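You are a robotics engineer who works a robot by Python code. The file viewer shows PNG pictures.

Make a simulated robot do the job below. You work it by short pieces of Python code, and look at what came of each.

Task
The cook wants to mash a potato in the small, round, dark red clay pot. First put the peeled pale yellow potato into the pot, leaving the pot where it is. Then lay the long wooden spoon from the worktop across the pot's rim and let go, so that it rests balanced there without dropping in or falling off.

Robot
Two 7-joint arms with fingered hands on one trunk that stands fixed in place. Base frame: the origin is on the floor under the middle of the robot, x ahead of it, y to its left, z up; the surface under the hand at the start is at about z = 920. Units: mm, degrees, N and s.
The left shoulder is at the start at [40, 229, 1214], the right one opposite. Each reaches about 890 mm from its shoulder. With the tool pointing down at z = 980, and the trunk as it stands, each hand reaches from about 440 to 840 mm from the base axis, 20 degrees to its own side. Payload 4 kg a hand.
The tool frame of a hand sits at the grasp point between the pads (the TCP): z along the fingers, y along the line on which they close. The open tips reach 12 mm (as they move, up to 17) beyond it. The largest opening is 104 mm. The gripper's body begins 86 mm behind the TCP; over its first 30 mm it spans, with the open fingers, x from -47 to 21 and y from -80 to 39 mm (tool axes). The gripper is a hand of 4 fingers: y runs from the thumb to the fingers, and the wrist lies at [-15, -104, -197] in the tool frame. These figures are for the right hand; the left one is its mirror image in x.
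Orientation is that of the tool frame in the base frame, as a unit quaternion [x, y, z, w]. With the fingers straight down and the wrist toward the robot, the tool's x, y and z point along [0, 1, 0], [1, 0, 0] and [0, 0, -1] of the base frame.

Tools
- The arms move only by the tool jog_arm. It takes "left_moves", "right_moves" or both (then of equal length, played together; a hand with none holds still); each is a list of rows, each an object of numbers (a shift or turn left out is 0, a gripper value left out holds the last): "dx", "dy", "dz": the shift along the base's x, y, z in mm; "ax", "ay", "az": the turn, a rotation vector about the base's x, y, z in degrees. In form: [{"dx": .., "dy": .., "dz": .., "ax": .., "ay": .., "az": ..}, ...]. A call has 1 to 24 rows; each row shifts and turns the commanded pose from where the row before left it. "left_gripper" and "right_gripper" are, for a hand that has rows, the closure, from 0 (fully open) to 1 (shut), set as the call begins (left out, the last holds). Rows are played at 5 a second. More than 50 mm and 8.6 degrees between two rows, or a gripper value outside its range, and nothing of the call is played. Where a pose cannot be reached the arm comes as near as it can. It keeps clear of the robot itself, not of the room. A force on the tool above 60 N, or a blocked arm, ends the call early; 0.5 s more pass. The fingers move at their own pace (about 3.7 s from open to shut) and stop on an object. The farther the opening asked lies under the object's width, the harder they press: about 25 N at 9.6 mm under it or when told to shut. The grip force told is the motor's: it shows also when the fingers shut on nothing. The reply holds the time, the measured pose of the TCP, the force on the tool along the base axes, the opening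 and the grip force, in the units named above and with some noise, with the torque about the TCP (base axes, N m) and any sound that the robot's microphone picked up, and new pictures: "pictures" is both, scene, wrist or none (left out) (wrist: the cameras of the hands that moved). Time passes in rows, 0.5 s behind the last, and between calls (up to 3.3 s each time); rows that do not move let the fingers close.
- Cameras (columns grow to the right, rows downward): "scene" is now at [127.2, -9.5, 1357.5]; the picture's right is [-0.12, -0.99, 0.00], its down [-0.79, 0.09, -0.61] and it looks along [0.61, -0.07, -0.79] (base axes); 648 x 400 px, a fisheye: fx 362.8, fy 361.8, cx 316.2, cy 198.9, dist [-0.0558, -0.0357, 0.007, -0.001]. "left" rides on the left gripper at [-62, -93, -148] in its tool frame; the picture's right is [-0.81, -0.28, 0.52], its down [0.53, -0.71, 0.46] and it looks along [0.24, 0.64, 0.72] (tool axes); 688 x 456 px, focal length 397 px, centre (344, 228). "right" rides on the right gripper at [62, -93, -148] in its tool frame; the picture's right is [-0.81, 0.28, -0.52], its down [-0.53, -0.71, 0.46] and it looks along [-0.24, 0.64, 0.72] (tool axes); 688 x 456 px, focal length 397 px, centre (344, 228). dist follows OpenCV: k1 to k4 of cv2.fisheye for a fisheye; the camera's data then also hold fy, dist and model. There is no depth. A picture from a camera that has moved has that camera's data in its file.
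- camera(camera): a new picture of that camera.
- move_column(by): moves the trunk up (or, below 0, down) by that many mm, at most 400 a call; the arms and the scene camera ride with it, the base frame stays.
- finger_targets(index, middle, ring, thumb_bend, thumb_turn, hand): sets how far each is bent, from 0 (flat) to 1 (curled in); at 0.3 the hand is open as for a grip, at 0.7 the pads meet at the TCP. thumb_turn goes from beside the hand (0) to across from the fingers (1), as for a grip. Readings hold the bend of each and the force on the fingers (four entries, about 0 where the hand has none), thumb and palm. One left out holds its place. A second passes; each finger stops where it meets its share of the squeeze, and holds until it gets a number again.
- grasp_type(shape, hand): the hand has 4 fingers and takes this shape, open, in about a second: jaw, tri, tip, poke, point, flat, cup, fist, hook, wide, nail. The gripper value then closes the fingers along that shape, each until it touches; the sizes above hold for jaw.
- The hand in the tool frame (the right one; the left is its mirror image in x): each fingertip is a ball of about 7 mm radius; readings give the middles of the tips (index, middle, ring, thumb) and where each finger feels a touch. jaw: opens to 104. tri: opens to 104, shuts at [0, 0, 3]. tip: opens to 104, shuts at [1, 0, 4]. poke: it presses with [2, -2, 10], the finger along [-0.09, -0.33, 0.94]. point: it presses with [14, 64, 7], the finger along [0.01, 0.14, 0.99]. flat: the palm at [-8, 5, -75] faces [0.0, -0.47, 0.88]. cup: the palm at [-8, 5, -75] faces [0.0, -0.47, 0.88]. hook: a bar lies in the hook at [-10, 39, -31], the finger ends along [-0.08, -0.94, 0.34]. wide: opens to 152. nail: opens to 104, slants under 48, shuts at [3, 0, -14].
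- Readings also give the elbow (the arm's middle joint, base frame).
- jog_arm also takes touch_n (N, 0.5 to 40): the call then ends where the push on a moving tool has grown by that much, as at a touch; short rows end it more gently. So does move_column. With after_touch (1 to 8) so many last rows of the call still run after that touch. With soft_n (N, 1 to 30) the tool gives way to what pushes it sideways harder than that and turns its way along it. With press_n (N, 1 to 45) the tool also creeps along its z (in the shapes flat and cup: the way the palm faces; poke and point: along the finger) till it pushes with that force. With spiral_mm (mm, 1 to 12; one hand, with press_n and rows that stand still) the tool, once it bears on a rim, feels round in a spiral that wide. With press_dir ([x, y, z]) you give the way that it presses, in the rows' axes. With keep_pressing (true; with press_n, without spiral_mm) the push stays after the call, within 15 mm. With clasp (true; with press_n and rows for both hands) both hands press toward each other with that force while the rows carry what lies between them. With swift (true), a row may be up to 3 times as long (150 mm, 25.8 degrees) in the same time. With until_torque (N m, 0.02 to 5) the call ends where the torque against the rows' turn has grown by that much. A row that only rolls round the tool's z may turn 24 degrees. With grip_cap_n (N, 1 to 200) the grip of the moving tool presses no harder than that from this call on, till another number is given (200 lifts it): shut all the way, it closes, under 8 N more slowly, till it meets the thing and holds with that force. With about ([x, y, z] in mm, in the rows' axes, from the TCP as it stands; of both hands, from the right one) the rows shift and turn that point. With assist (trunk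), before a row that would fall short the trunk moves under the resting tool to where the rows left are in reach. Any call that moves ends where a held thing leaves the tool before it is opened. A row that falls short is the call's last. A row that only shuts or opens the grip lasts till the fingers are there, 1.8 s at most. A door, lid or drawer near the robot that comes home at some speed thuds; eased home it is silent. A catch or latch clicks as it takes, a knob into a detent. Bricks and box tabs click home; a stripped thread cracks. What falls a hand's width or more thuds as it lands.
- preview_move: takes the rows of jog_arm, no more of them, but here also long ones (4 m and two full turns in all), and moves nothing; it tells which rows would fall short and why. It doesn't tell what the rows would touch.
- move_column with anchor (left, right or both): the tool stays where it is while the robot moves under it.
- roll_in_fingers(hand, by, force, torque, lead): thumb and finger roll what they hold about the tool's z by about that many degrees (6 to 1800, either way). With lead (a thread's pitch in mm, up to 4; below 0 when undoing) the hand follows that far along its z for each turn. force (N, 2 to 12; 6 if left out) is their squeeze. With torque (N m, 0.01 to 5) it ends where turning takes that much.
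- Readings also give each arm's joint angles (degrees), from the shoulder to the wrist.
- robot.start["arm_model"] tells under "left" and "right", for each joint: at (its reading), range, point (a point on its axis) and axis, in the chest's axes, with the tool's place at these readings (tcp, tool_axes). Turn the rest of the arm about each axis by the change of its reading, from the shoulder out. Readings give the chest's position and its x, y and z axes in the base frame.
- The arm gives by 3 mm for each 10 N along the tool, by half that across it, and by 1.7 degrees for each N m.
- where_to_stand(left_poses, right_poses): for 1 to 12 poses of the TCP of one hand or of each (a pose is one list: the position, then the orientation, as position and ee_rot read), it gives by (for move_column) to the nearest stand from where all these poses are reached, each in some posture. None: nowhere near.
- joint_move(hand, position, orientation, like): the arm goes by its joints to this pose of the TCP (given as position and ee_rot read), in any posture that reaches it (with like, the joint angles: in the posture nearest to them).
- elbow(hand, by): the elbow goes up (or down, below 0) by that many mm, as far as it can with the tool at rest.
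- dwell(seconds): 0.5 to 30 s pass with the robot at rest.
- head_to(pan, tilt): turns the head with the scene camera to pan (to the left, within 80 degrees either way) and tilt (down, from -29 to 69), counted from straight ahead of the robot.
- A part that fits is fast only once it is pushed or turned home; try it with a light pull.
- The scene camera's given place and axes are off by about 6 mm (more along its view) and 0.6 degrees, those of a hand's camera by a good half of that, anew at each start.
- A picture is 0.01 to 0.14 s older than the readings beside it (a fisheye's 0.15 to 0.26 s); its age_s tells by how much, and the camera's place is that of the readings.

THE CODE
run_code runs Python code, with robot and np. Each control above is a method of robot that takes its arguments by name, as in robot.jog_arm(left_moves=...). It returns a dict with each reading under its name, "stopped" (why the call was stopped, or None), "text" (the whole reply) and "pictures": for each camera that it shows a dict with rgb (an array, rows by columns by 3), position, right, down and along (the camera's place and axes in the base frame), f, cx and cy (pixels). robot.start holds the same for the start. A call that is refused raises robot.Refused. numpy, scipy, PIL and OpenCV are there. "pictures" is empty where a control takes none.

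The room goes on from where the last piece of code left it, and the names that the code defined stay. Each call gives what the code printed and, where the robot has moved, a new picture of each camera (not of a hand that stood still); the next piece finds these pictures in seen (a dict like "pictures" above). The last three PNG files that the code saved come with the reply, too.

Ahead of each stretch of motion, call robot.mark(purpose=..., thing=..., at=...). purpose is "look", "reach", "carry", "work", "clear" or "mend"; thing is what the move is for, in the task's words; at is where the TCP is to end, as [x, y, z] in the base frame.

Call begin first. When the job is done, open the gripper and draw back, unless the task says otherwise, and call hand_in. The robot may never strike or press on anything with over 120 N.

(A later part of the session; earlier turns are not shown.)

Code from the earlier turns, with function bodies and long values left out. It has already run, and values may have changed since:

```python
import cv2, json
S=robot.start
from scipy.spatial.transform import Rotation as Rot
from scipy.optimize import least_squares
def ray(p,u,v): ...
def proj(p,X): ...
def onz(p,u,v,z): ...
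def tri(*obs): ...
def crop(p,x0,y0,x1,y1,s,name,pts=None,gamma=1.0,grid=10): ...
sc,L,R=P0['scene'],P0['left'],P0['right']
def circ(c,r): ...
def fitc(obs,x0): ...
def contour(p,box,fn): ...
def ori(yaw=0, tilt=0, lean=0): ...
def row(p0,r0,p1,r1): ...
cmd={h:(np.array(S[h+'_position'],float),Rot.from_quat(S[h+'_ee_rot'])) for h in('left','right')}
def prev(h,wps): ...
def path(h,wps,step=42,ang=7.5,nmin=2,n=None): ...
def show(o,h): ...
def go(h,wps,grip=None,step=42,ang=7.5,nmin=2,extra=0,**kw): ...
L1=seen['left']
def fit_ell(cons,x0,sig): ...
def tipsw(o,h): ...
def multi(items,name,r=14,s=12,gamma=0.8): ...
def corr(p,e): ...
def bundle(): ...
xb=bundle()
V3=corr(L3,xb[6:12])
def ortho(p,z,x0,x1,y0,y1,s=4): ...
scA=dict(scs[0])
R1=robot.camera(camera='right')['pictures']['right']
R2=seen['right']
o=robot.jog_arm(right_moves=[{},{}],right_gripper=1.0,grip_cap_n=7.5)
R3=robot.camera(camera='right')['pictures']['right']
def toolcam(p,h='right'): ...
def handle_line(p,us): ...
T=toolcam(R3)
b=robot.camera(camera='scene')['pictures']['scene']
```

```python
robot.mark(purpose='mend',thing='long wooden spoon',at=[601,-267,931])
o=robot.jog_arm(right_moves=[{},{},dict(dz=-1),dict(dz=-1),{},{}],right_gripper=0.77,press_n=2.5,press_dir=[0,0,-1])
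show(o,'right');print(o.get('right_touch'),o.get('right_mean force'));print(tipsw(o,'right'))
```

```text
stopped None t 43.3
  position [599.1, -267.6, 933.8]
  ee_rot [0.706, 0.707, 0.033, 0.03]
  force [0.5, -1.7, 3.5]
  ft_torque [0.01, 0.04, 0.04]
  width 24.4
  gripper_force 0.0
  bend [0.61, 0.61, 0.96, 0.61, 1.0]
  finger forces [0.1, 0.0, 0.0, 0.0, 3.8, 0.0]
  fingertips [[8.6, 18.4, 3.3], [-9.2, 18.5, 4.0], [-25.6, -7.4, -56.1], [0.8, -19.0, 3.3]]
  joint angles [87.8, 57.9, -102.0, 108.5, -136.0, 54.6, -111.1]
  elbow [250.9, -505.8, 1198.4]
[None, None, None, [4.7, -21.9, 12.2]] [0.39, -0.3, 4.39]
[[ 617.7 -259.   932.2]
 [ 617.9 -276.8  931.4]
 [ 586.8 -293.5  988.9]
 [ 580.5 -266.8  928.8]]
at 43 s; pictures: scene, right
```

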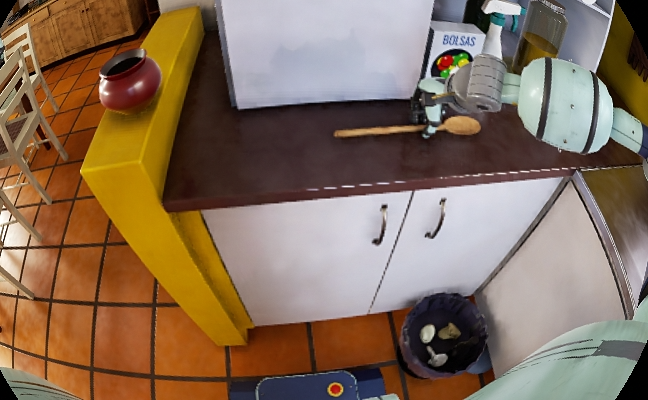

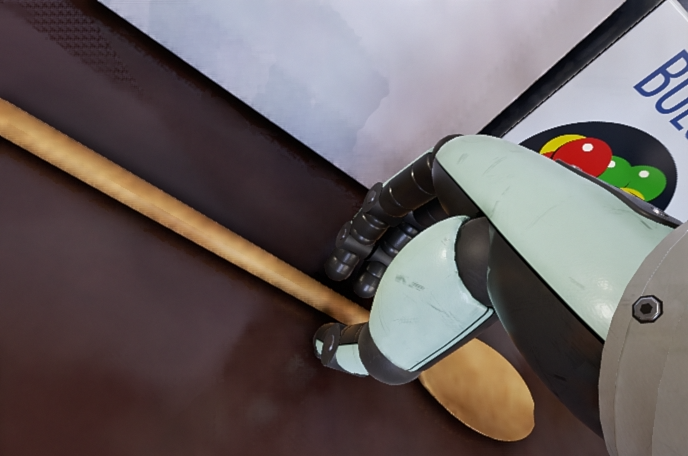

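```python
robot.mark(purpose='reach',thing='long wooden spoon',at=[601,-267,932])
o=robot.jog_arm(right_moves=[dict(ay=2.2,dx=.5,dz=.2),dict(ay=2.2,dx=.5,dz=.2),{}],about=[-20,0,-13],press_n=2.5,press_dir=[0,0,-1])
show(o,'right');print(o.get('right_touch'),o.get('right_mean force'));print(tipsw(o,'right'))
o=robot.jog_arm(right_moves=[{}]*6,right_gripper=1.0,grip_cap_n=6,press_n=3,press_dir=[0,0,-1])
show(o,'right');print(o.get('right_touch'),o.get('right_mean force'));print(tipsw(o,'right'))
```

```text
stopped None t 44.4
  position [601.6, -268.6, 933.4]
  ee_rot [0.707, 0.707, 0.005, 0.001]
  force [0.3, 0.1, 3.1]
  ft_torque [0.02, 0.05, -0.02]
  width 22.6
  gripper_force 0.1
  bend [0.61, 0.61, 0.96, 0.62, 1.0]
  finger forces [0.1, 0.0, 0.0, 0.0, 3.1, 0.0]
  fingertips [[8.6, 18.4, 3.3], [-9.2, 18.5, 4.0], [-25.6, -7.4, -56.1], [-0.5, -19.8, 1.8]]
  joint angles [89.3, 56.1, -102.3, 105.0, -128.2, 55.6, -116.3]
  elbow [256.4, -497.4, 1205.2]
[None, None, None, [3.3, -23.4, 11.9]] None
[[ 620.  -260.   930.3]
 [ 620.1 -277.8  929.5]
 [ 593.7 -294.5  989.3]
 [ 581.8 -269.1  931.4]]
stopped None t 46.9
  position [601.3, -267.3, 932.6]
  ee_rot [0.707, 0.708, 0.005, 0.001]
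  force [-0.1, 0.5, 2.7]
  ft_torque [0.04, 0.03, 0.04]
  width 4.6
  gripper_force 6.3
  bend [0.68, 0.68, 1.0, 0.67, 1.0]
  finger forces [2.6, 3.6, 0.0, 0.0, 7.6, 0.0]
  fingertips [[9.2, 9.8, 3.7], [-8.7, 9.2, 3.3], [-25.8, -6.7, -64.9], [0.1, -13.3, 3.2]]
  joint angles [89.3, 56.1, -102.3, 105.2, -128.4, 55.6, -116.2]
  elbow [256.4, -497.4, 1205.2]
[[9.7, 4.1, 5.1], [-9.6, 4.2, 4.9], None, [1.1, -9.0, 5.2]] [-0.72, 0.4, 2.95]
[[ 611.1 -258.1  929. ]
 [ 610.5 -276.   929.3]
 [ 594.1 -293.5  997.3]
 [ 588.  -267.2  929.3]]
at 47 s; pictures: scene, right
```

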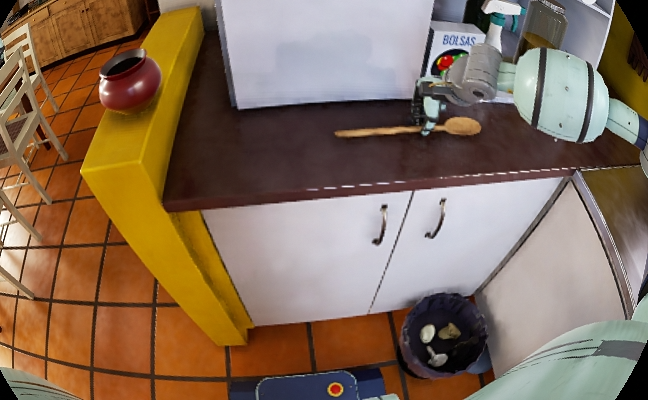

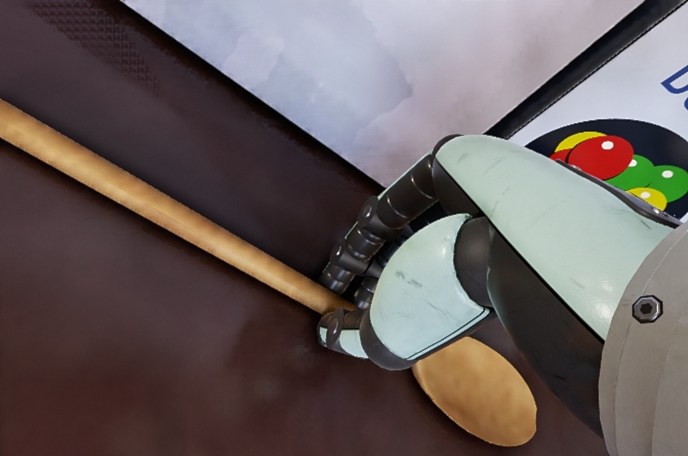

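```python
R4=seen['right'];oR4=o
cmd['right']=(np.array([601.3,-267.3,932.]),ori(0,0.6))
robot.mark(purpose='carry',thing='long wooden spoon',at=[645,254,1119])
o=go('right',[((599,-267.3,975),ori(0,0.6))],step=8)
show(o,'right');print(o.get('right_touch'))
```

```text
stopped None t 49.1
  position [599.4, -267.9, 975.4]
  ee_rot [0.707, 0.707, 0.005, 0.003]
  force [0.3, -0.4, 0.3]
  ft_torque [-0.05, 0.02, 0.02]
  width 4.6
  gripper_force 5.7
  bend [0.68, 0.69, 1.0, 0.67, 1.0]
  finger forces [2.6, 3.7, 0.1, 0.1, 6.2, 0.1]
  fingertips [[9.2, 9.8, 3.7], [-8.3, 9.7, 3.2], [-25.6, -3.7, -66.7], [0.1, -13.3, 3.2]]
  joint angles [93.2, 57.4, -100.3, 107.2, -123.7, 59.6, -118.9]
  elbow [249.3, -503.6, 1219.7]
[[9.4, 3.8, 5.2], [-8.1, 3.7, 4.3], None, [0.1, -6.8, 4.9]]
at 49 s; pictures: scene, right
```

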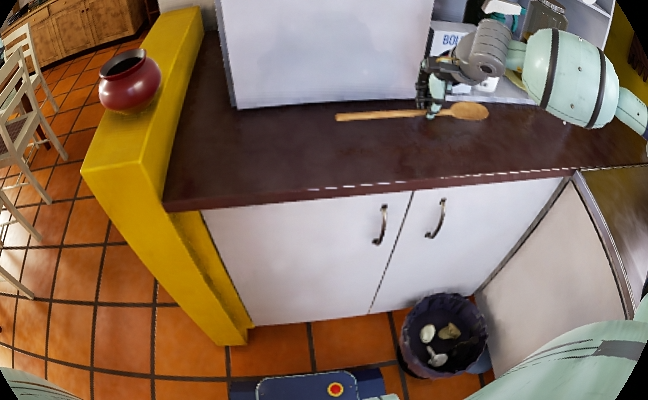

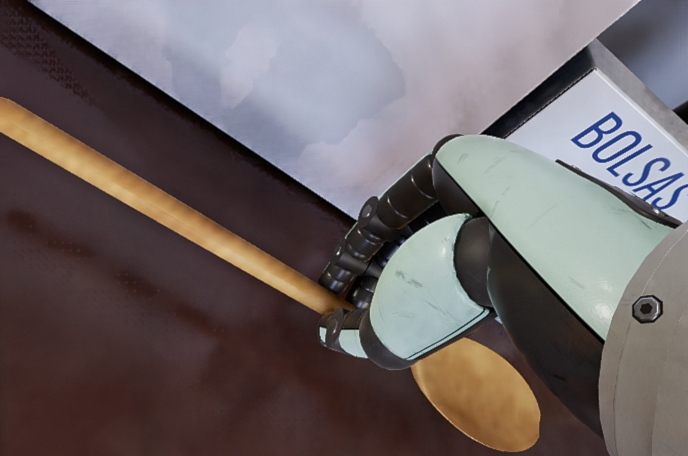

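```python
R5=seen['right'];sc5=seen['scene'];oR5=o
print('cab side',onz(V3,422,232,920),onz(V3,360,240,920))
robot.mark(purpose='carry',thing='long wooden spoon',at=[645,254,1119])
o=robot.move_column(by=82)
show(o,'right');print(o.get('right_touch'),o['chest position'],o['trunk travel left (down, up)'])
cmd['right']=(cmd['right'][0]+[0,0,82],cmd['right'][1]);cmd['left']=(cmd['left'][0]+[0,0,82],cmd['left'][1])
for yaw,t in [(36,2),(36,4),(36,6),(32,5),(40,5)]:
    for ex in (0,10,25):
        r=prev('right',[((575,-200,1140),ori(0,1)),((570,50,1160),ori(15,t)),((644.5+ex*.8,253.5+ex*.6,1145),ori(yaw,t)),((644.5+ex*.8,253.5+ex*.6,1117),ori(yaw,t))])
        print(yaw,t,ex,r[:125].replace('\n',' '))
```

```text
cab side [714.   89.7 920. ] [797.   91.3 920. ]
stopped None t 50.9
  position [599.4, -267.2, 1054.4]
  ee_rot [0.707, 0.707, 0.005, 0.002]
  force [0.8, -0.4, -0.4]
  ft_torque [-0.01, 0.02, -0.01]
  width 4.6
  gripper_force 6.1
  bend [0.68, 0.69, 1.0, 0.67, 1.0]
  finger forces [2.5, 3.7, 0.0, 0.0, 6.0, 0.0]
  fingertips [[9.2, 9.8, 3.7], [-8.3, 9.7, 3.2], [-25.6, -3.7, -66.7], [0.1, -13.3, 3.2]]
  joint angles [94.1, 57.4, -101.4, 107.4, -123.5, 59.2, -118.5]
  elbow [248.9, -505.1, 1302.1]
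[[9.3, 4.1, 4.8], [-8.6, 3.8, 5.3], None, [0.0, -7.0, 5.1]] [17.3, 0.4, 1294.7] [-501.0, 6.0]
36 2 0 right hand would fall short: row 3, 4 (row 3: joint 2 at its end (1 is at the shoulder); short by 8.0 mm and 1.0 degrees; no 
36 2 10 right hand would fall short: row 3, 4 (row 3: joint 2 at its end (1 is at the shoulder); short by 18.0 mm and 2.0 degrees; no
36 2 25 right hand would fall short: row 3, 4 (row 3: joint 2 at its end (1 is at the shoulder); short by 34.0 mm and 3.0 degrees; no
36 4 0 every row is in reach right fingertips at the last pose, as now bent (base frame): [[646.0, 265.0, 1114.0], [656.0, 252.0, 11
36 4 10 right hand would fall short: row 3, 4 (row 3: joint 2 at its end (1 is at the shoulder); short by 11.0 mm and 1.0 degrees; no
36 4 25 right hand would fall short: row 3, 4 (row 3: joint 2 at its end (1 is at the shoulder); short by 27.0 mm and 2.0 degrees; no
36 6 0 every row is in reach right fingertips at the last pose, as now bent (base frame): [[646.0, 265.0, 1114.0], [656.0, 252.0, 11
36 6 10 right hand would fall short: row 3 (row 3: joint 2 at its end (1 is at the shoulder); short by 4.0 mm and 0.0 degrees; no cle
36 6 25 right hand would fall short: row 3, 4 (row 3: joint 2 at its end (1 is at the shoulder); short by 20.0 mm and 2.0 degrees; no
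32 5 0 every row is in reach right fingertips at the last pose, as now bent (base frame): [[647.0, 265.0, 1114.0], [656.0, 251.0, 11
32 5 10 right hand would fall short: row 3, 4 (row 3: joint 2 at its end (1 is at the shoulder); short by 8.0 mm and 1.0 degrees; no 
32 5 25 right hand would fall short: row 3, 4 (row 3: joint 2 at its end (1 is at the shoulder); short by 25.0 mm and 2.0 degrees; no
40 5 0 every row is in reach right fingertips at the last pose, as now bent (base frame): [[645.0, 266.0, 1114.0], [656.0, 253.0, 11
40 5 10 right hand would fall short: row 3, 4 (row 3: joint 2 at its end (1 is at the shoulder); short by 7.0 mm and 1.0 degrees; no 
40 5 25 right hand would fall short: row 3, 4 (row 3: joint 2 at its end (1 is at the shoulder); short by 23.0 mm and 2.0 degrees; no
at 52 s; pictures: scene, right, left
```

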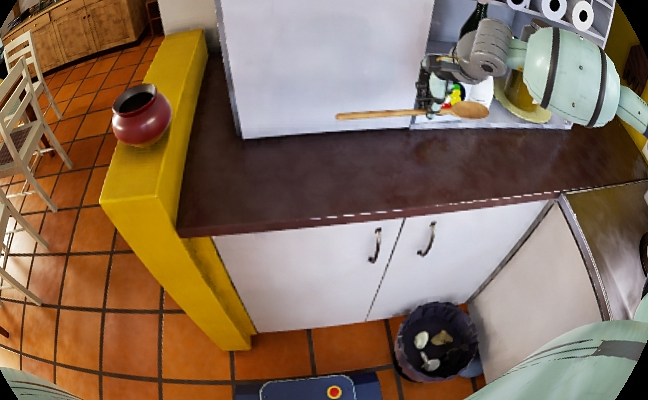

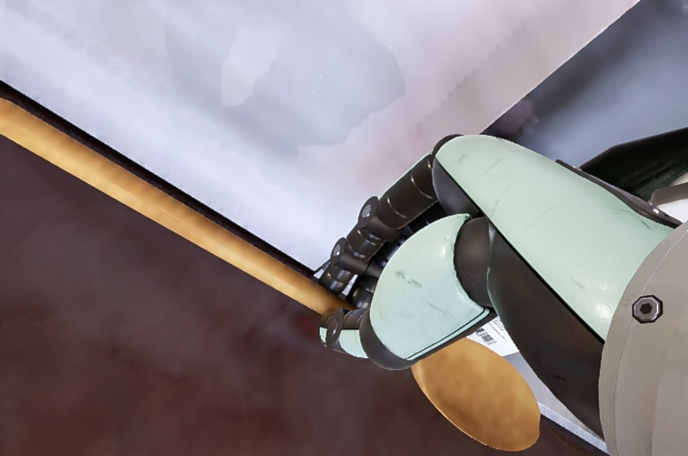

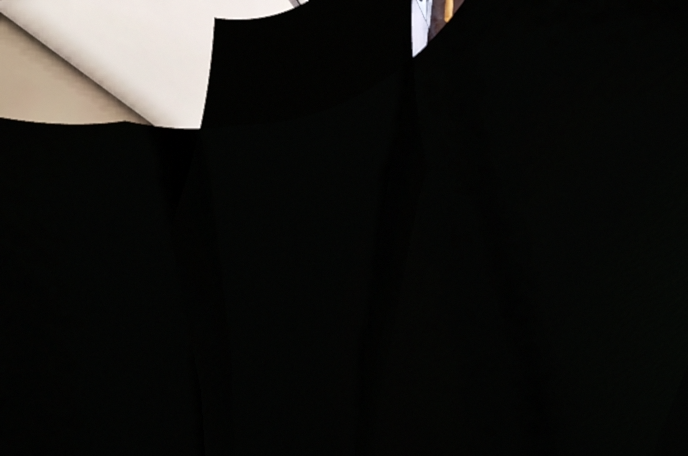

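```python
from scipy.spatial import ConvexHull
R6=robot.camera(camera='right')['pictures']['right'];oR6=o
def avg(cam,n=5):
    ps=[robot.camera(camera=cam)['pictures'][cam] for i in range(n)]
    q=dict(ps[0]);q['rgb']=np.mean([s_['rgb'] for s_ in ps],0).astype(np.uint8);return q
sc6=avg('scene')
def edge_pts(p,c,angs,rmax,rmin=3):
    im=p['rgb'].astype(np.float32);g=im[...,0]-im[...,2]
    out=[]
    for a in np.radians(angs):
        r=np.arange(0,rmax,.1);u=(c[0]+r*np.cos(a)).astype(np.float32);v=(c[1]+r*np.sin(a)).astype(np.float32)
        s=cv2.remap(g,u[None],v[None],cv2.INTER_LINEAR)[0]
        k=np.where((s<52)&(r>rmin))[0]
        if len(k) and v[k[0]]<im.shape[0]-2:
            k=k[0];lum=cv2.remap(im.mean(2),u[None],v[None],cv2.INTER_CUBIC)[0]
            gr=np.abs(np.convolve(np.gradient(lum),np.ones(7)/7,'same'));lo=max(k-18,0);k=lo+np.argmax(gr[lo:k+18])
            out.append((u[k],v[k]))
    return np.array(out)
E={'sc':(corr(scA,xb[:6]),edge_pts(scA,(463,126),range(-150,151,10),30)),
'R':(corr(R,xb[12:18]),edge_pts(R,(256,441),list(range(140,185,10))+list(range(235,330,10)),40)),
'L1':(corr(L1,xb[6:12]),edge_pts(L1,(388,35),range(110,420,10),45)),
'R1':(corr(R1,xb[12:18]),edge_pts(R1,(435,415),range(-70,200,10),80)),
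'R2':(corr(R2,xb[12:18]),edge_pts(R2,(482,400),range(-90,190,10),85))}
H={'sc6':(corr(sc6,xb[:6]),edge_pts(sc6,(469,110),range(-110,151,10),30)),
'R6':(corr(R6,xb[12:18]),edge_pts(R6,(482,398),range(-95,195,10),90))}
tt=np.linspace(0,2*np.pi,90)
def bowl(sh,pos,eul):
    a,b,c=sh;P=[]
    for ph in np.linspace(0,np.pi/2,8):
        P.append(np.stack([b*np.cos(ph)*np.cos(tt),a*np.cos(ph)*np.sin(tt),-c*np.sin(ph)+0*tt],1))
    return Rot.from_euler('yxz',eul,degrees=True).apply(np.vstack(P))+pos
def silres(E,P):
    out=[]
    for n,(p,pts) in E.items():
        h=ConvexHull(proj(p,P)).equations
        out+=list((pts@h[:,:2].T+h[:,2]).max(1)*(2 if n.startswith('sc') else 1))
    return out
def fitbowl(E,x0,sh=None,so=1.5):
    def f(x):
        out=[];k=9
        for i,n in enumerate(E):
            off=x[k+3*i:k+3*i+3]
            out+=silres({n:E[n]},bowl(x[6:9] if sh is None else sh,x[:3]+off,x[3:6]))+list(off/so*2)
        return out
    r=least_squares(f,list(x0)+[0]*3*len(E),loss='soft_l1');return r.x[:9],np.std(r.fun),r.x[9:]
fb=fitbowl(E,[602,-358,930,0,0,0,42,25,10]);print(fb)
print(fitbowl(H,[602,-358,1052,0,0,0,42,25,10],fb[0][6:9]))
def axis_fit(obs,x0,dirv=np.array([0,1.,0]),c0=None):
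    n=np.cross(dirv,[0,0,1.])
    def f(x):
        A=c0+n*x[0]+[0,0,x[1]];D=dirv+n*x[2]+[0,0,x[3]];out=[]
        for p,pts in obs:
            for u,v in pts:
                o_,d=ray(p,u,v);m=np.cross(d,D);out.append((A-o_)@m/np.linalg.norm(m))
        return out
    r=least_squares(f,x0);return r.x[:2],np.degrees(r.x[2:]),np.std(r.fun)
def mids(p,a,b,n,w):
    a=np.array(a,float);b=np.array(b,float);an=np.degrees(np.arctan2(*(b-a)[::-1]))
    e=[edge_pts(p,a+(b-a)*s,[an+90,an-90],w,1) for s in np.linspace(0,1,n)]
    return [x.mean(0) for x in e if len(x)==2]
tcp6=R6['position']-Rot.from_quat(o['right_ee_rot']).apply([62,-93,-148]);print(tcp6)
ms=mids(sc6,(342,116),(410,113),12,10);mr=mids(R6,(25,127),(300,285),12,35)
print(axis_fit([(H['sc6'][0],ms),(H['R6'][0],mr)],[0,-6,0,0],c0=tcp6))
crop(sc6,325,85,500,135,7,'a.png',pts=np.r_[H['sc6'][1],ms]);crop(R6,390,310,560,456,5,'b.png',pts=H['R6'][1])
```

```text
(array([ 602.5, -358.8,  928.4,   -6.8,   -0.8,   -0.2,   43.6,   24.6,
          5.6]), np.float64(0.6045063150823651), array([-0.4, -0.3, -0.2, -0.2, -0.4,  0.1, -0.4, -0.3,  1.1,  0.6,  1.6,
       -0.4,  0.5,  0.3, -0.2]))
(array([ 598.2, -357.8, 1055. ,   -4.7,   -0.6,    1.7,   38.1,   27.5,
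          9.4]), np.float64(0.8318128436493175), array([-0.2, -0.8,  0.2,  0.2,  0.8, -0.2]))
[ 600.3 -267.2 1057.1]
(array([-0.4, -8.8]), array([ 0.1, -1.2]), np.float64(0.22039026050243618))
at 55 s; pictures: a.png, b.png
```

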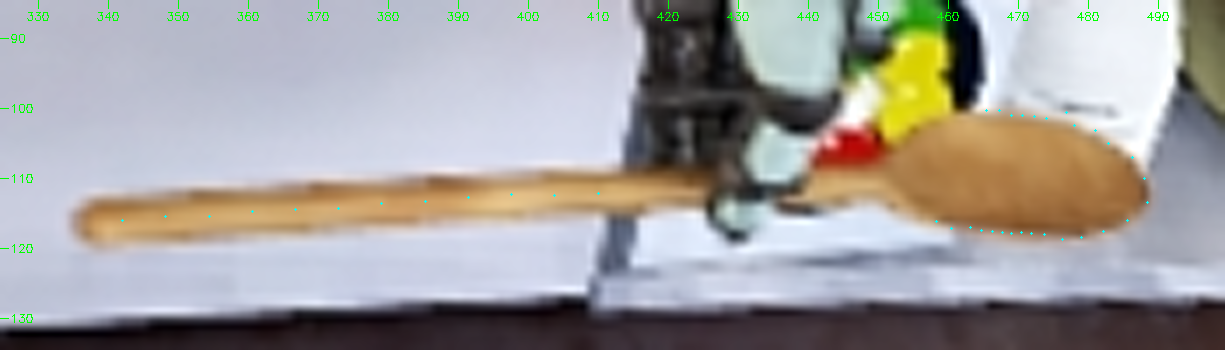

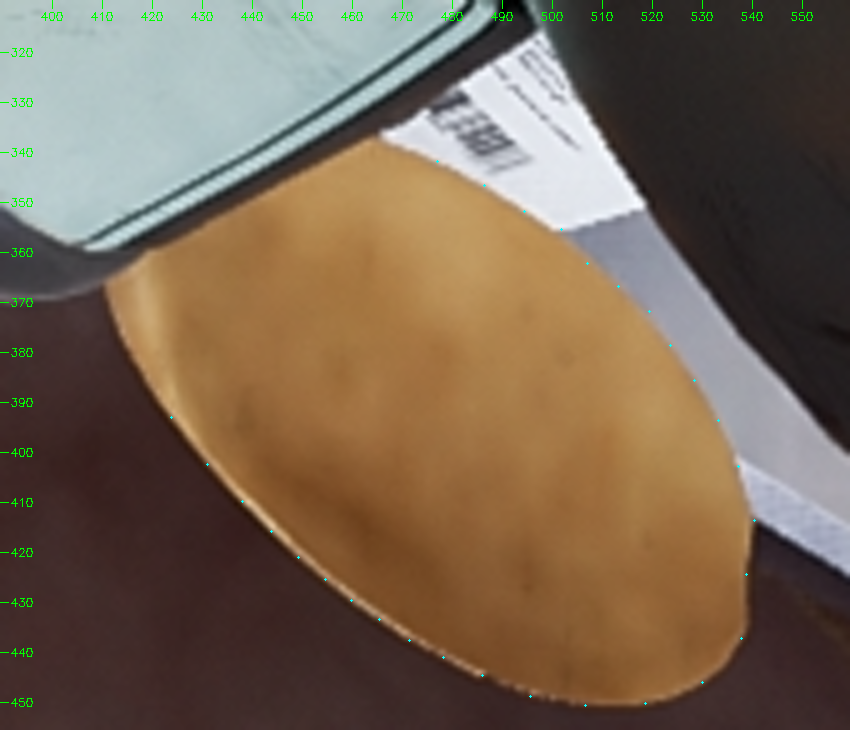

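```python
OP=ori(36,6,-1.2)
wps=[((580,-190,1135),ori(2,1.5)),((570,20,1165),ori(14,4,-.6)),((590,190,1160),ori(28,6,-1.2)),((622,240,1150),ori(34,6,-1.2)),((648,251.4,1140),OP)]
rows,poses=path('right',wps,step=32)
t=robot.preview_move(right_moves=rows)['text'];print(len(rows),t)
for p,r in poses: print(p,'bowl',p+r.apply([-137,0,7]),p+r.apply([-100,25,7]),'end',p+r.apply([166,0,10]))
if 'every row' in t:
    robot.mark(purpose='carry',thing='long wooden spoon',at=[648,251,1121])
    o=go('right',wps,step=32);show(o,'right');print(o.get('right_touch'))
```

```text
21 every row is in reach
right fingertips at the last pose, as now bent (base frame): [[650.0, 263.0, 1137.0], [660.0, 250.0, 1137.0], [655.0, 223.0, 1205.0], [638.0, 243.0, 1136.0]]
[ 597.  -261.7 1065.4] bowl [ 597.2 -398.7 1058.4] [ 622.2 -361.6 1058.7] end [ 596.9  -95.7 1055.4]
[ 593.1 -250.  1082.1] bowl [ 593.8 -387.  1075.1] [ 618.6 -349.9 1075.4] end [ 592.5  -84.  1072.1]
[ 587.4 -230.8 1105.8] bowl [ 589.3 -367.8 1098.8] [ 613.8 -330.5 1099.2] end [ 585.5  -64.8 1095.8]
[ 582.4 -207.9 1126.1] bowl [ 586.  -344.9 1119.1] [ 610.1 -307.3 1119.6] end [ 578.5  -42.  1116.1]
[ 579.  -179.7 1138.1] bowl [ 584.9 -316.6 1131.1] [ 608.3 -278.6 1131.8] end [ 572.5  -13.9 1128.1]
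[ 576.6 -149.8 1145.8] bowl [ 585.6 -286.5 1138.6] [ 608.1 -247.9 1139.5] end [ 566.3   15.9 1135.9]
[ 574.5 -119.4 1151.9] bowl [ 587.3 -255.8 1144.6] [ 608.8 -216.7 1145.7] end [ 559.8   46.  1142.3]
[ 572.9  -88.8 1156.9] bowl [ 589.8 -224.7 1149.3] [ 610.1 -185.  1150.7] end [ 553.1   76.  1147.6]
[ 571.5  -58.1 1160.7] bowl [ 593.1 -193.3 1152.9] [ 612.  -152.9 1154.4] end [ 546.4  106.1 1151.7]
[ 570.6  -27.1 1163.3] bowl [ 596.8 -161.5 1155.3] [ 614.4 -120.5 1157.1] end [ 539.8  136.1 1154.7]
[ 570.1    3.8 1164.8] bowl [ 601.2 -129.5 1156.5] [ 617.2  -87.9 1158.5] end [ 533.5  165.9 1156.4]
[ 570.2   34.9 1165. ] bowl [ 606.3  -97.2 1156.4] [ 620.7  -55.  1158.7] end [ 527.7  195.5 1156.9]
[ 571.6   65.9 1164.6] bowl [ 612.9  -64.6 1155.8] [ 625.7  -21.9 1158.3] end [ 522.9  224.7 1156.9]
[ 574.3   96.8 1164. ] bowl [ 621.1  -31.8 1154.8] [ 632.    11.4 1157.6] end [ 519.   253.5 1156.6]
[ 578.1  127.6 1163. ] bowl [ 630.7    1.2 1153.6] [ 639.7   44.8 1156.6] end [ 516.   281.7 1156.1]
[ 583.2  158.2 1161.7] bowl [ 641.8   34.5 1152.1] [ 648.7   78.5 1155.3] end [ 513.9  309.1 1155.1]
[ 589.6  188.5 1160.1] bowl [ 654.5   68.  1150.3] [ 659.1  112.3 1153.7] end [ 512.6  335.7 1153.6]
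[ 601.7  216.7 1156.6] bowl [ 673.    99.9 1146.7] [ 675.2  144.3 1150.1] end [ 516.8  359.5 1150.1]
[ 621.4  239.6 1150.2] bowl [ 698.7  126.6 1140.4] [ 698.6  171.1 1143.8] end [ 529.2  377.8 1143.7]
[ 638.7  248.7 1143.7] bowl [ 718.9  137.8 1133.9] [ 717.6  182.3 1137.3] end [ 543.   384.5 1137.2]
[ 648.   251.4 1140. ] bowl [ 729.3  141.3 1130.2] [ 727.6  185.8 1133.6] end [ 550.9  386.2 1133.5]
stopped None t 62.6
  position [647.7, 249.9, 1139.4]
  ee_rot [0.454, 0.89, 0.052, 0.014]
  force [0.3, 0.5, -1.4]
  ft_torque [0.01, 0.01, 0.0]
  width 4.6
  gripper_force 6.4
  bend [0.68, 0.69, 1.0, 0.67, 1.0]
  finger forces [2.7, 3.6, 0.0, 0.0, 6.2, 0.0]
  fingertips [[9.2, 9.8, 3.7], [-8.3, 9.7, 3.2], [-25.6, -3.7, -66.7], [0.1, -13.3, 3.2]]
  joint angles [94.0, -16.9, -89.6, 44.0, -107.4, 53.0, -148.2]
  elbow [363.3, -100.4, 1319.2]
[[9.1, 4.2, 5.7], [-8.1, 4.1, 5.7], None, [-0.3, -6.9, 4.8]]
at 63 s; pictures: scene, right
```

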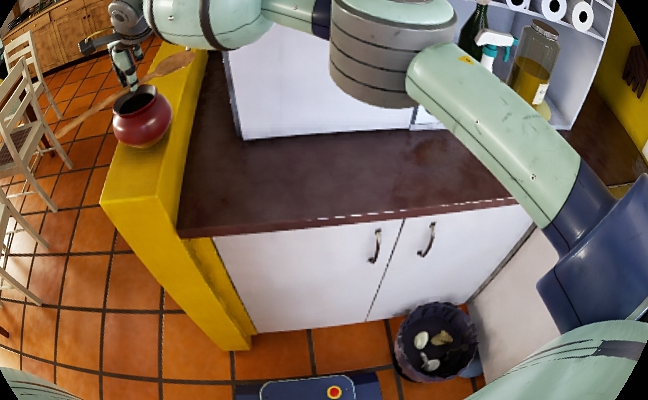

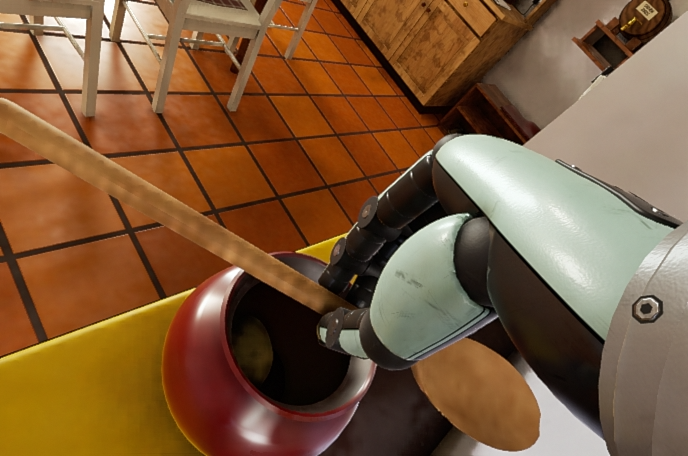

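```python
oR7=o
R7=avg('right',3);sc7=avg('scene',4)
V7=corr(R7,xb[12:18]);W7=corr(sc7,xb[:6])
tcp7=R7['position']-Rot.from_quat(o['right_ee_rot']).apply([62,-93,-148]);print(tcp7)
ax=np.array([[x,-1.2,7.8+x*.021] for x in np.arange(-137,166,15)])
axw=Rot.from_quat(o['right_ee_rot']).apply(ax)+tcp7
print(axw[[0,6,9,12,-1]])
crop(R7,150,220,430,456,4,'a.png',pts=np.r_[proj(V7,circ(xb[25:28],xb[28])[::12]),proj(V7,axw)],gamma=.7,grid=20)
crop(sc7,45,35,205,155,7,'b.png',pts=np.r_[proj(W7,circ(xb[25:28],xb[28])[::20]),proj(W7,axw)],gamma=.8)
```

```text
[ 648.7  252.3 1140.9]
[[ 728.7  141.2 1132.8]
 [ 675.9  214.1 1132.9]
 [ 649.5  250.6 1133. ]
 [ 623.1  287.  1133. ]
 [ 552.8  384.3 1133.2]]
at 66 s; pictures: a.png, b.png
```

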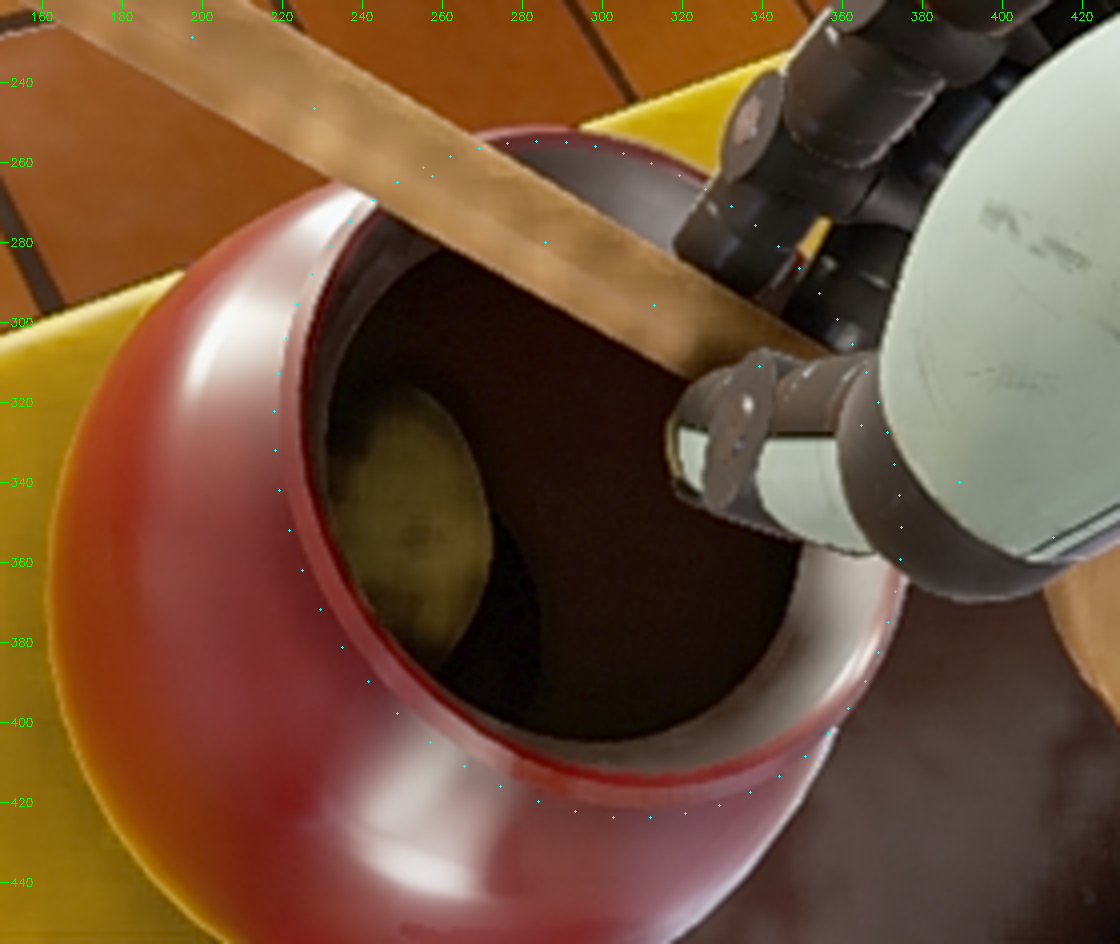

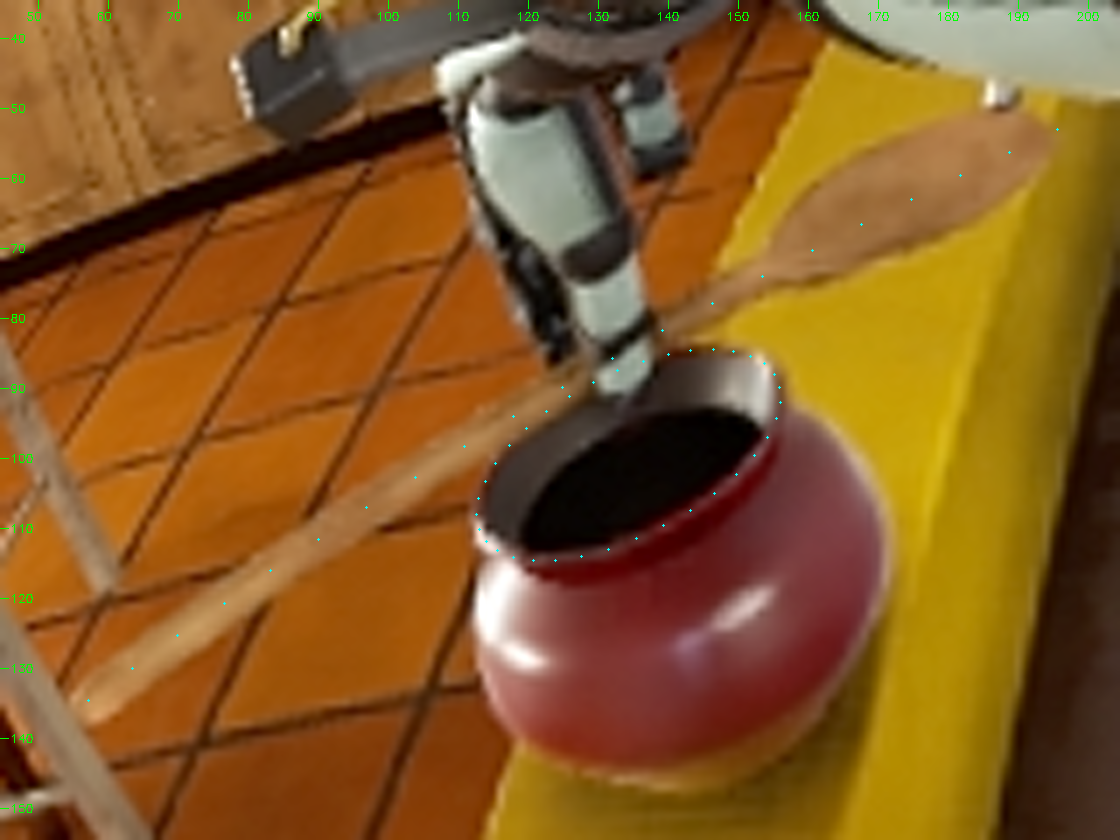

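```python
robot.mark(purpose='carry',thing='long wooden spoon',at=[648,252,1120])
rows=[dict(dz=-3,dy=.3),dict(dz=-4,dy=.3),dict(dz=-4),dict(dz=-2.5),dict(dz=-1.5)]+[dict(dz=-.6)]*15
o=robot.jog_arm(right_moves=rows,touch_n=1.5)
show(o,'right');print(o.get('right_touch'))
R8=avg('right',2);sc8=avg('scene',3)
V8=corr(R8,xb[12:18]);W8=corr(sc8,xb[:6])
tcp8=R8['position']-Rot.from_quat(o['right_ee_rot']).apply([62,-93,-148]);print(tcp8)
axw=Rot.from_quat(o['right_ee_rot']).apply(ax)+tcp8
crop(R8,150,200,450,456,4,'a.png',pts=np.r_[proj(V8,circ(xb[25:28],xb[28])[::12]),proj(V8,axw)],gamma=.7,grid=20)
crop(sc8,45,35,205,155,7,'b.png',gamma=.8)
```

```text
stopped stopped in row 18 (right hand): the force on the tool changed by as much as was asked; the commanded pose now lies on the row's line, as far along as the tool got t 69.9
  position [649.0, 249.8, 1118.6]
  ee_rot [0.454, 0.89, 0.052, 0.014]
  force [0.4, -0.1, -1.2]
  ft_torque [-0.03, 0.0, -0.01]
  width 4.6
  gripper_force 6.2
  bend [0.68, 0.69, 1.0, 0.67, 1.0]
  finger forces [2.8, 3.7, 0.1, 0.0, 6.3, 0.1]
  fingertips [[9.2, 9.8, 3.7], [-8.3, 9.7, 3.2], [-25.6, -3.7, -66.7], [0.1, -13.3, 3.2]]
  joint angles [92.2, -17.0, -90.8, 43.8, -108.4, 51.3, -147.7]
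  elbow [360.8, -100.4, 1310.1]
[[8.9, 3.8, 4.6], [-8.0, 3.8, 4.7], None, [0.4, -6.4, 5.2]]
[ 650.7  253.  1119.4]
at 71 s; pictures: scene, right, a.png, b.png
```

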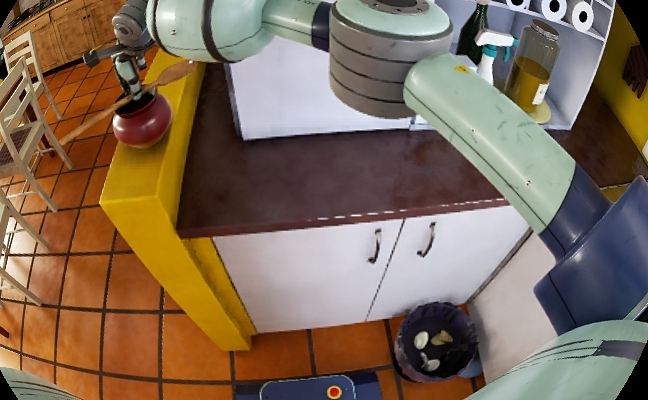

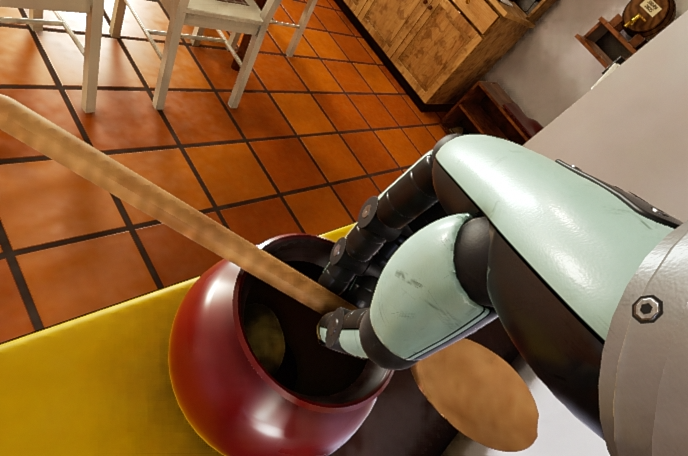

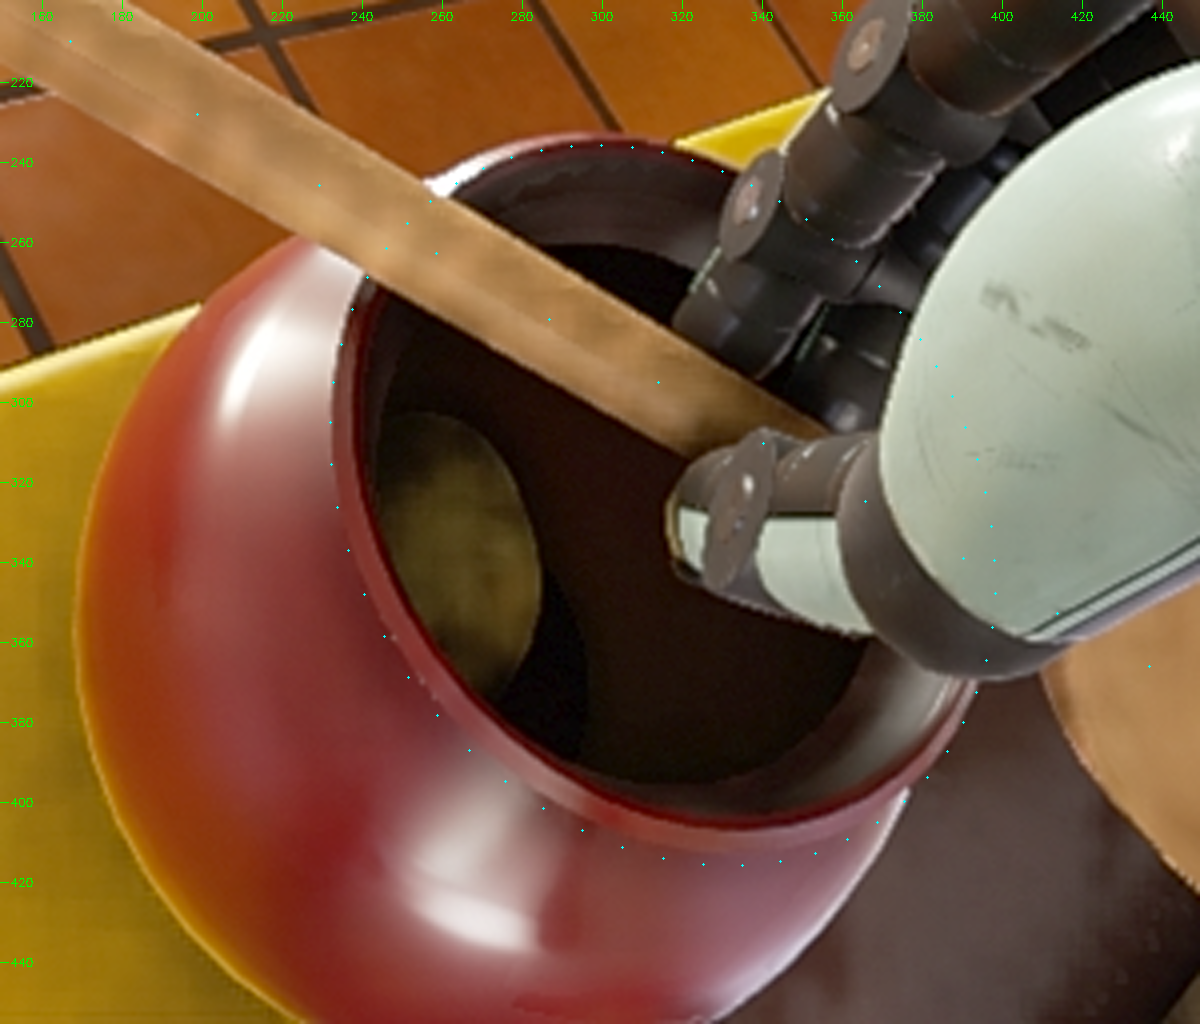

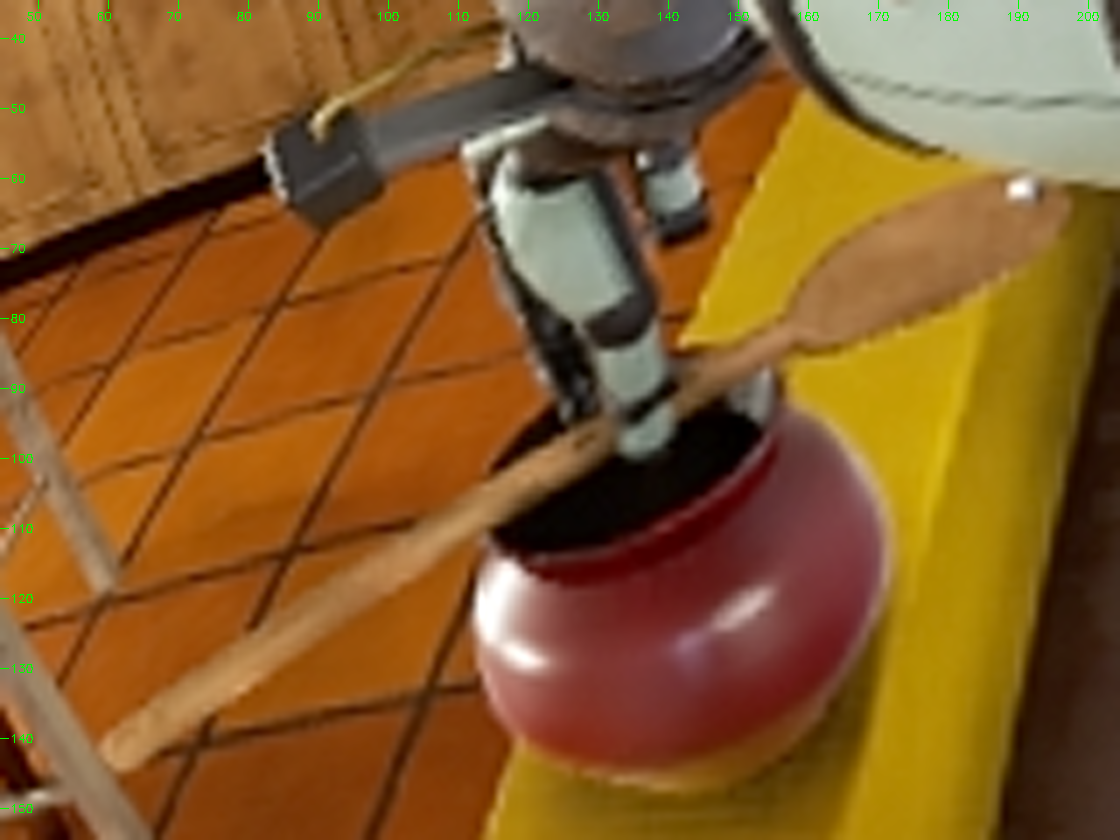

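```python
o=robot.jog_arm(right_moves=[dict(dz=-.4),dict(dz=-.3),{},{},{},{}])
print(o['right_position'],o.get('right_mean force'),o['right_finger forces'])
mf=o.get('right_mean force')
if mf is not None and mf[2]>0.1:
    robot.mark(purpose='clear',thing='long wooden spoon',at=[649,252,1119])
    o=robot.jog_arm(right_moves=[{},{},{}],right_gripper=0.75)
    show(o,'right');print(o.get('right_touch'),o.get('right_mean force'))
    print([l for l in o['text'].split('\n') if 'sound' in l.lower()])
```

```text
[647.6, 251.5, 1119.0] [0.46, -0.21, 0.3] [2.9, 3.9, 0.0, 0.1, 6.4, 0.0]
stopped None t 76.1
  position [647.6, 251.0, 1118.1]
  ee_rot [0.454, 0.89, 0.052, 0.014]
  force [0.2, -1.0, -1.1]
  ft_torque [0.02, -0.02, -0.02]
  width 23.3
  gripper_force 0.0
  bend [0.6, 0.6, 0.95, 0.62, 1.0]
  finger forces [0.1, 0.0, 0.0, 0.0, 0.0, 0.0]
  fingertips [[8.9, 19.8, 3.9], [-8.4, 19.3, 3.4], [-24.8, -6.8, -54.9], [-0.3, -19.9, 4.2]]
  joint angles [92.1, -17.0, -90.9, 43.8, -108.6, 51.2, -147.6]
  elbow [355.5, -100.8, 1306.7]
None [0.16, -0.09, 0.2]
[]
at 76 s; pictures: scene, right
```

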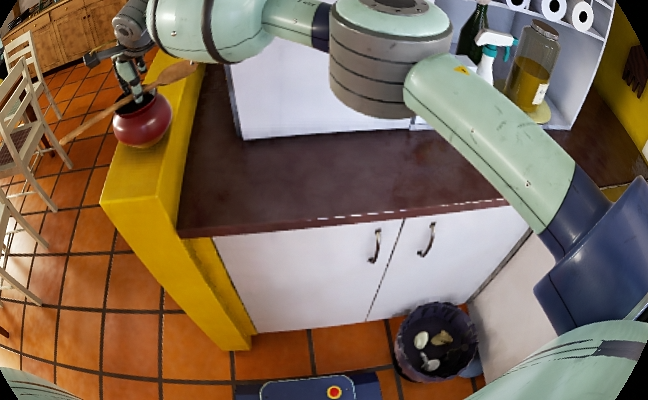

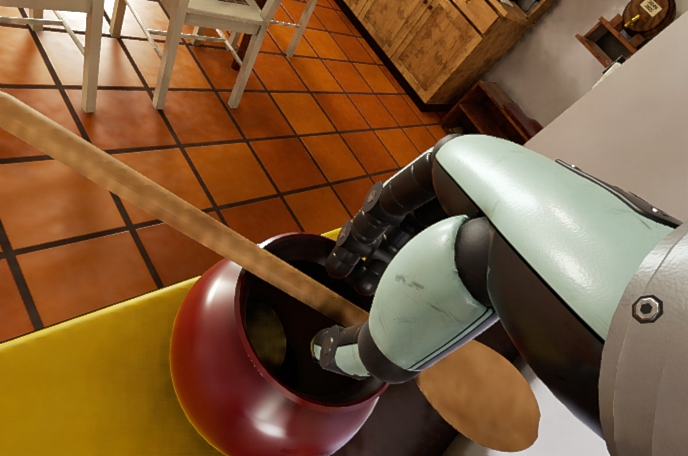

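```python
cmd['right']=(np.array([647.8,251.3,1118.3]),OP)
wps=[((647,250.7,1150),OP),((600,195,1205),ori(32,6)),((480,-130,1230),ori(8,6))]
rows,poses=path('right',wps,step=36)
t=robot.preview_move(right_moves=rows)['text'];print(len(rows),t);print(np.array([p for p,r in poses[:5]]))
if 'every row' in t:
    robot.mark(purpose='clear',thing='long wooden spoon',at=[480,-130,1230])
    o=go('right',wps,grip=0.0,step=36);print(o['text'])
    A=avg('scene',3)
    o=robot.dwell(seconds=3);B=avg('scene',3)
    crop(A,45,35,205,155,7,'a.png',gamma=.8);crop(B,45,35,205,155,7,'b.png',pts=proj(corr(B,xb[:6]),circ(xb[25:28],xb[28])[::20]),gamma=.8)
```

```text
16 every row is in reach
right fingertips at the last pose, as now bent (base frame): [[499.0, -119.0, 1229.0], [502.0, -136.0, 1229.0], [471.0, -157.0, 1284.0], [460.0, -133.0, 1224.0]]
[[ 647.7  251.2 1129.7]
 [ 646.8  250.5 1152.3]
 [ 633.   236.1 1179.2]
 [ 613.9  214.2 1196.9]
 [ 595.5  187.5 1206.6]]
clock: 82.6
left_position: [522.0, 501.0, 1329.4]
left_ee_rot: [0.966, 0.257, -0.002, 0.001]
left_force: [-0.2, 1.0, 1.5]
left_ft_torque: [0.0, -0.01, -0.03]
left_width: 95.7
left_gripper_force: 0.1
left_shape: tri
left_bend: [0.3, 0.3, 0.95, 0.35, 0.97]
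left_finger forces: [0.1, 0.1, 0.0, 0.0, 0.0, 0.0]
left_fingertips: [[-9.1, 59.6, 2.5], [8.9, 59.5, 3.9], [25.1, -6.9, -56.2], [0.3, -60.3, 1.1]]
left_joint angles: [103.4, 62.6, -61.4, 56.6, 107.6, -108.2, -53.4]
left_elbow: [214.8, 520.3, 1350.6]
right_position: [481.2, -130.6, 1230.6]
right_ee_rot: [0.654, 0.755, 0.04, 0.035]
right_force: [-0.4, 0.4, -0.3]
right_ft_torque: [0.03, -0.01, -0.03]
right_width: 104.1
right_gripper_force: 0.1
right_shape: tri
right_bend: [0.3, 0.3, 0.95, 0.3, 0.97]
right_finger forces: [0.1, 0.0, 0.0, 0.0, 0.0, 0.1]
right_fingertips: [[8.7, 58.9, 2.7], [-9.7, 59.0, 4.1], [-24.8, -6.8, -54.9], [-0.1, -60.6, 2.3]]
right_joint angles: [110.9, 49.3, -88.2, 130.7, -110.4, 82.4, -104.6]
right_elbow: [267.8, -470.4, 1385.0]
right joints allow a turn about the tool's z of: [310.0, -40.0]
trunk travel left (down, up): [-502.0, 5.0]
chest position: [17.9, 0.2, 1296.0]
chest axes: [[0.9999, 0.0, -0.0136], [0.0, 1.0, 0.0], [0.0136, 0.0, 0.9999]]
head pan, tilt: [-6.9, 51.5]
at 87 s; pictures: scene, right, a.png, b.png
```

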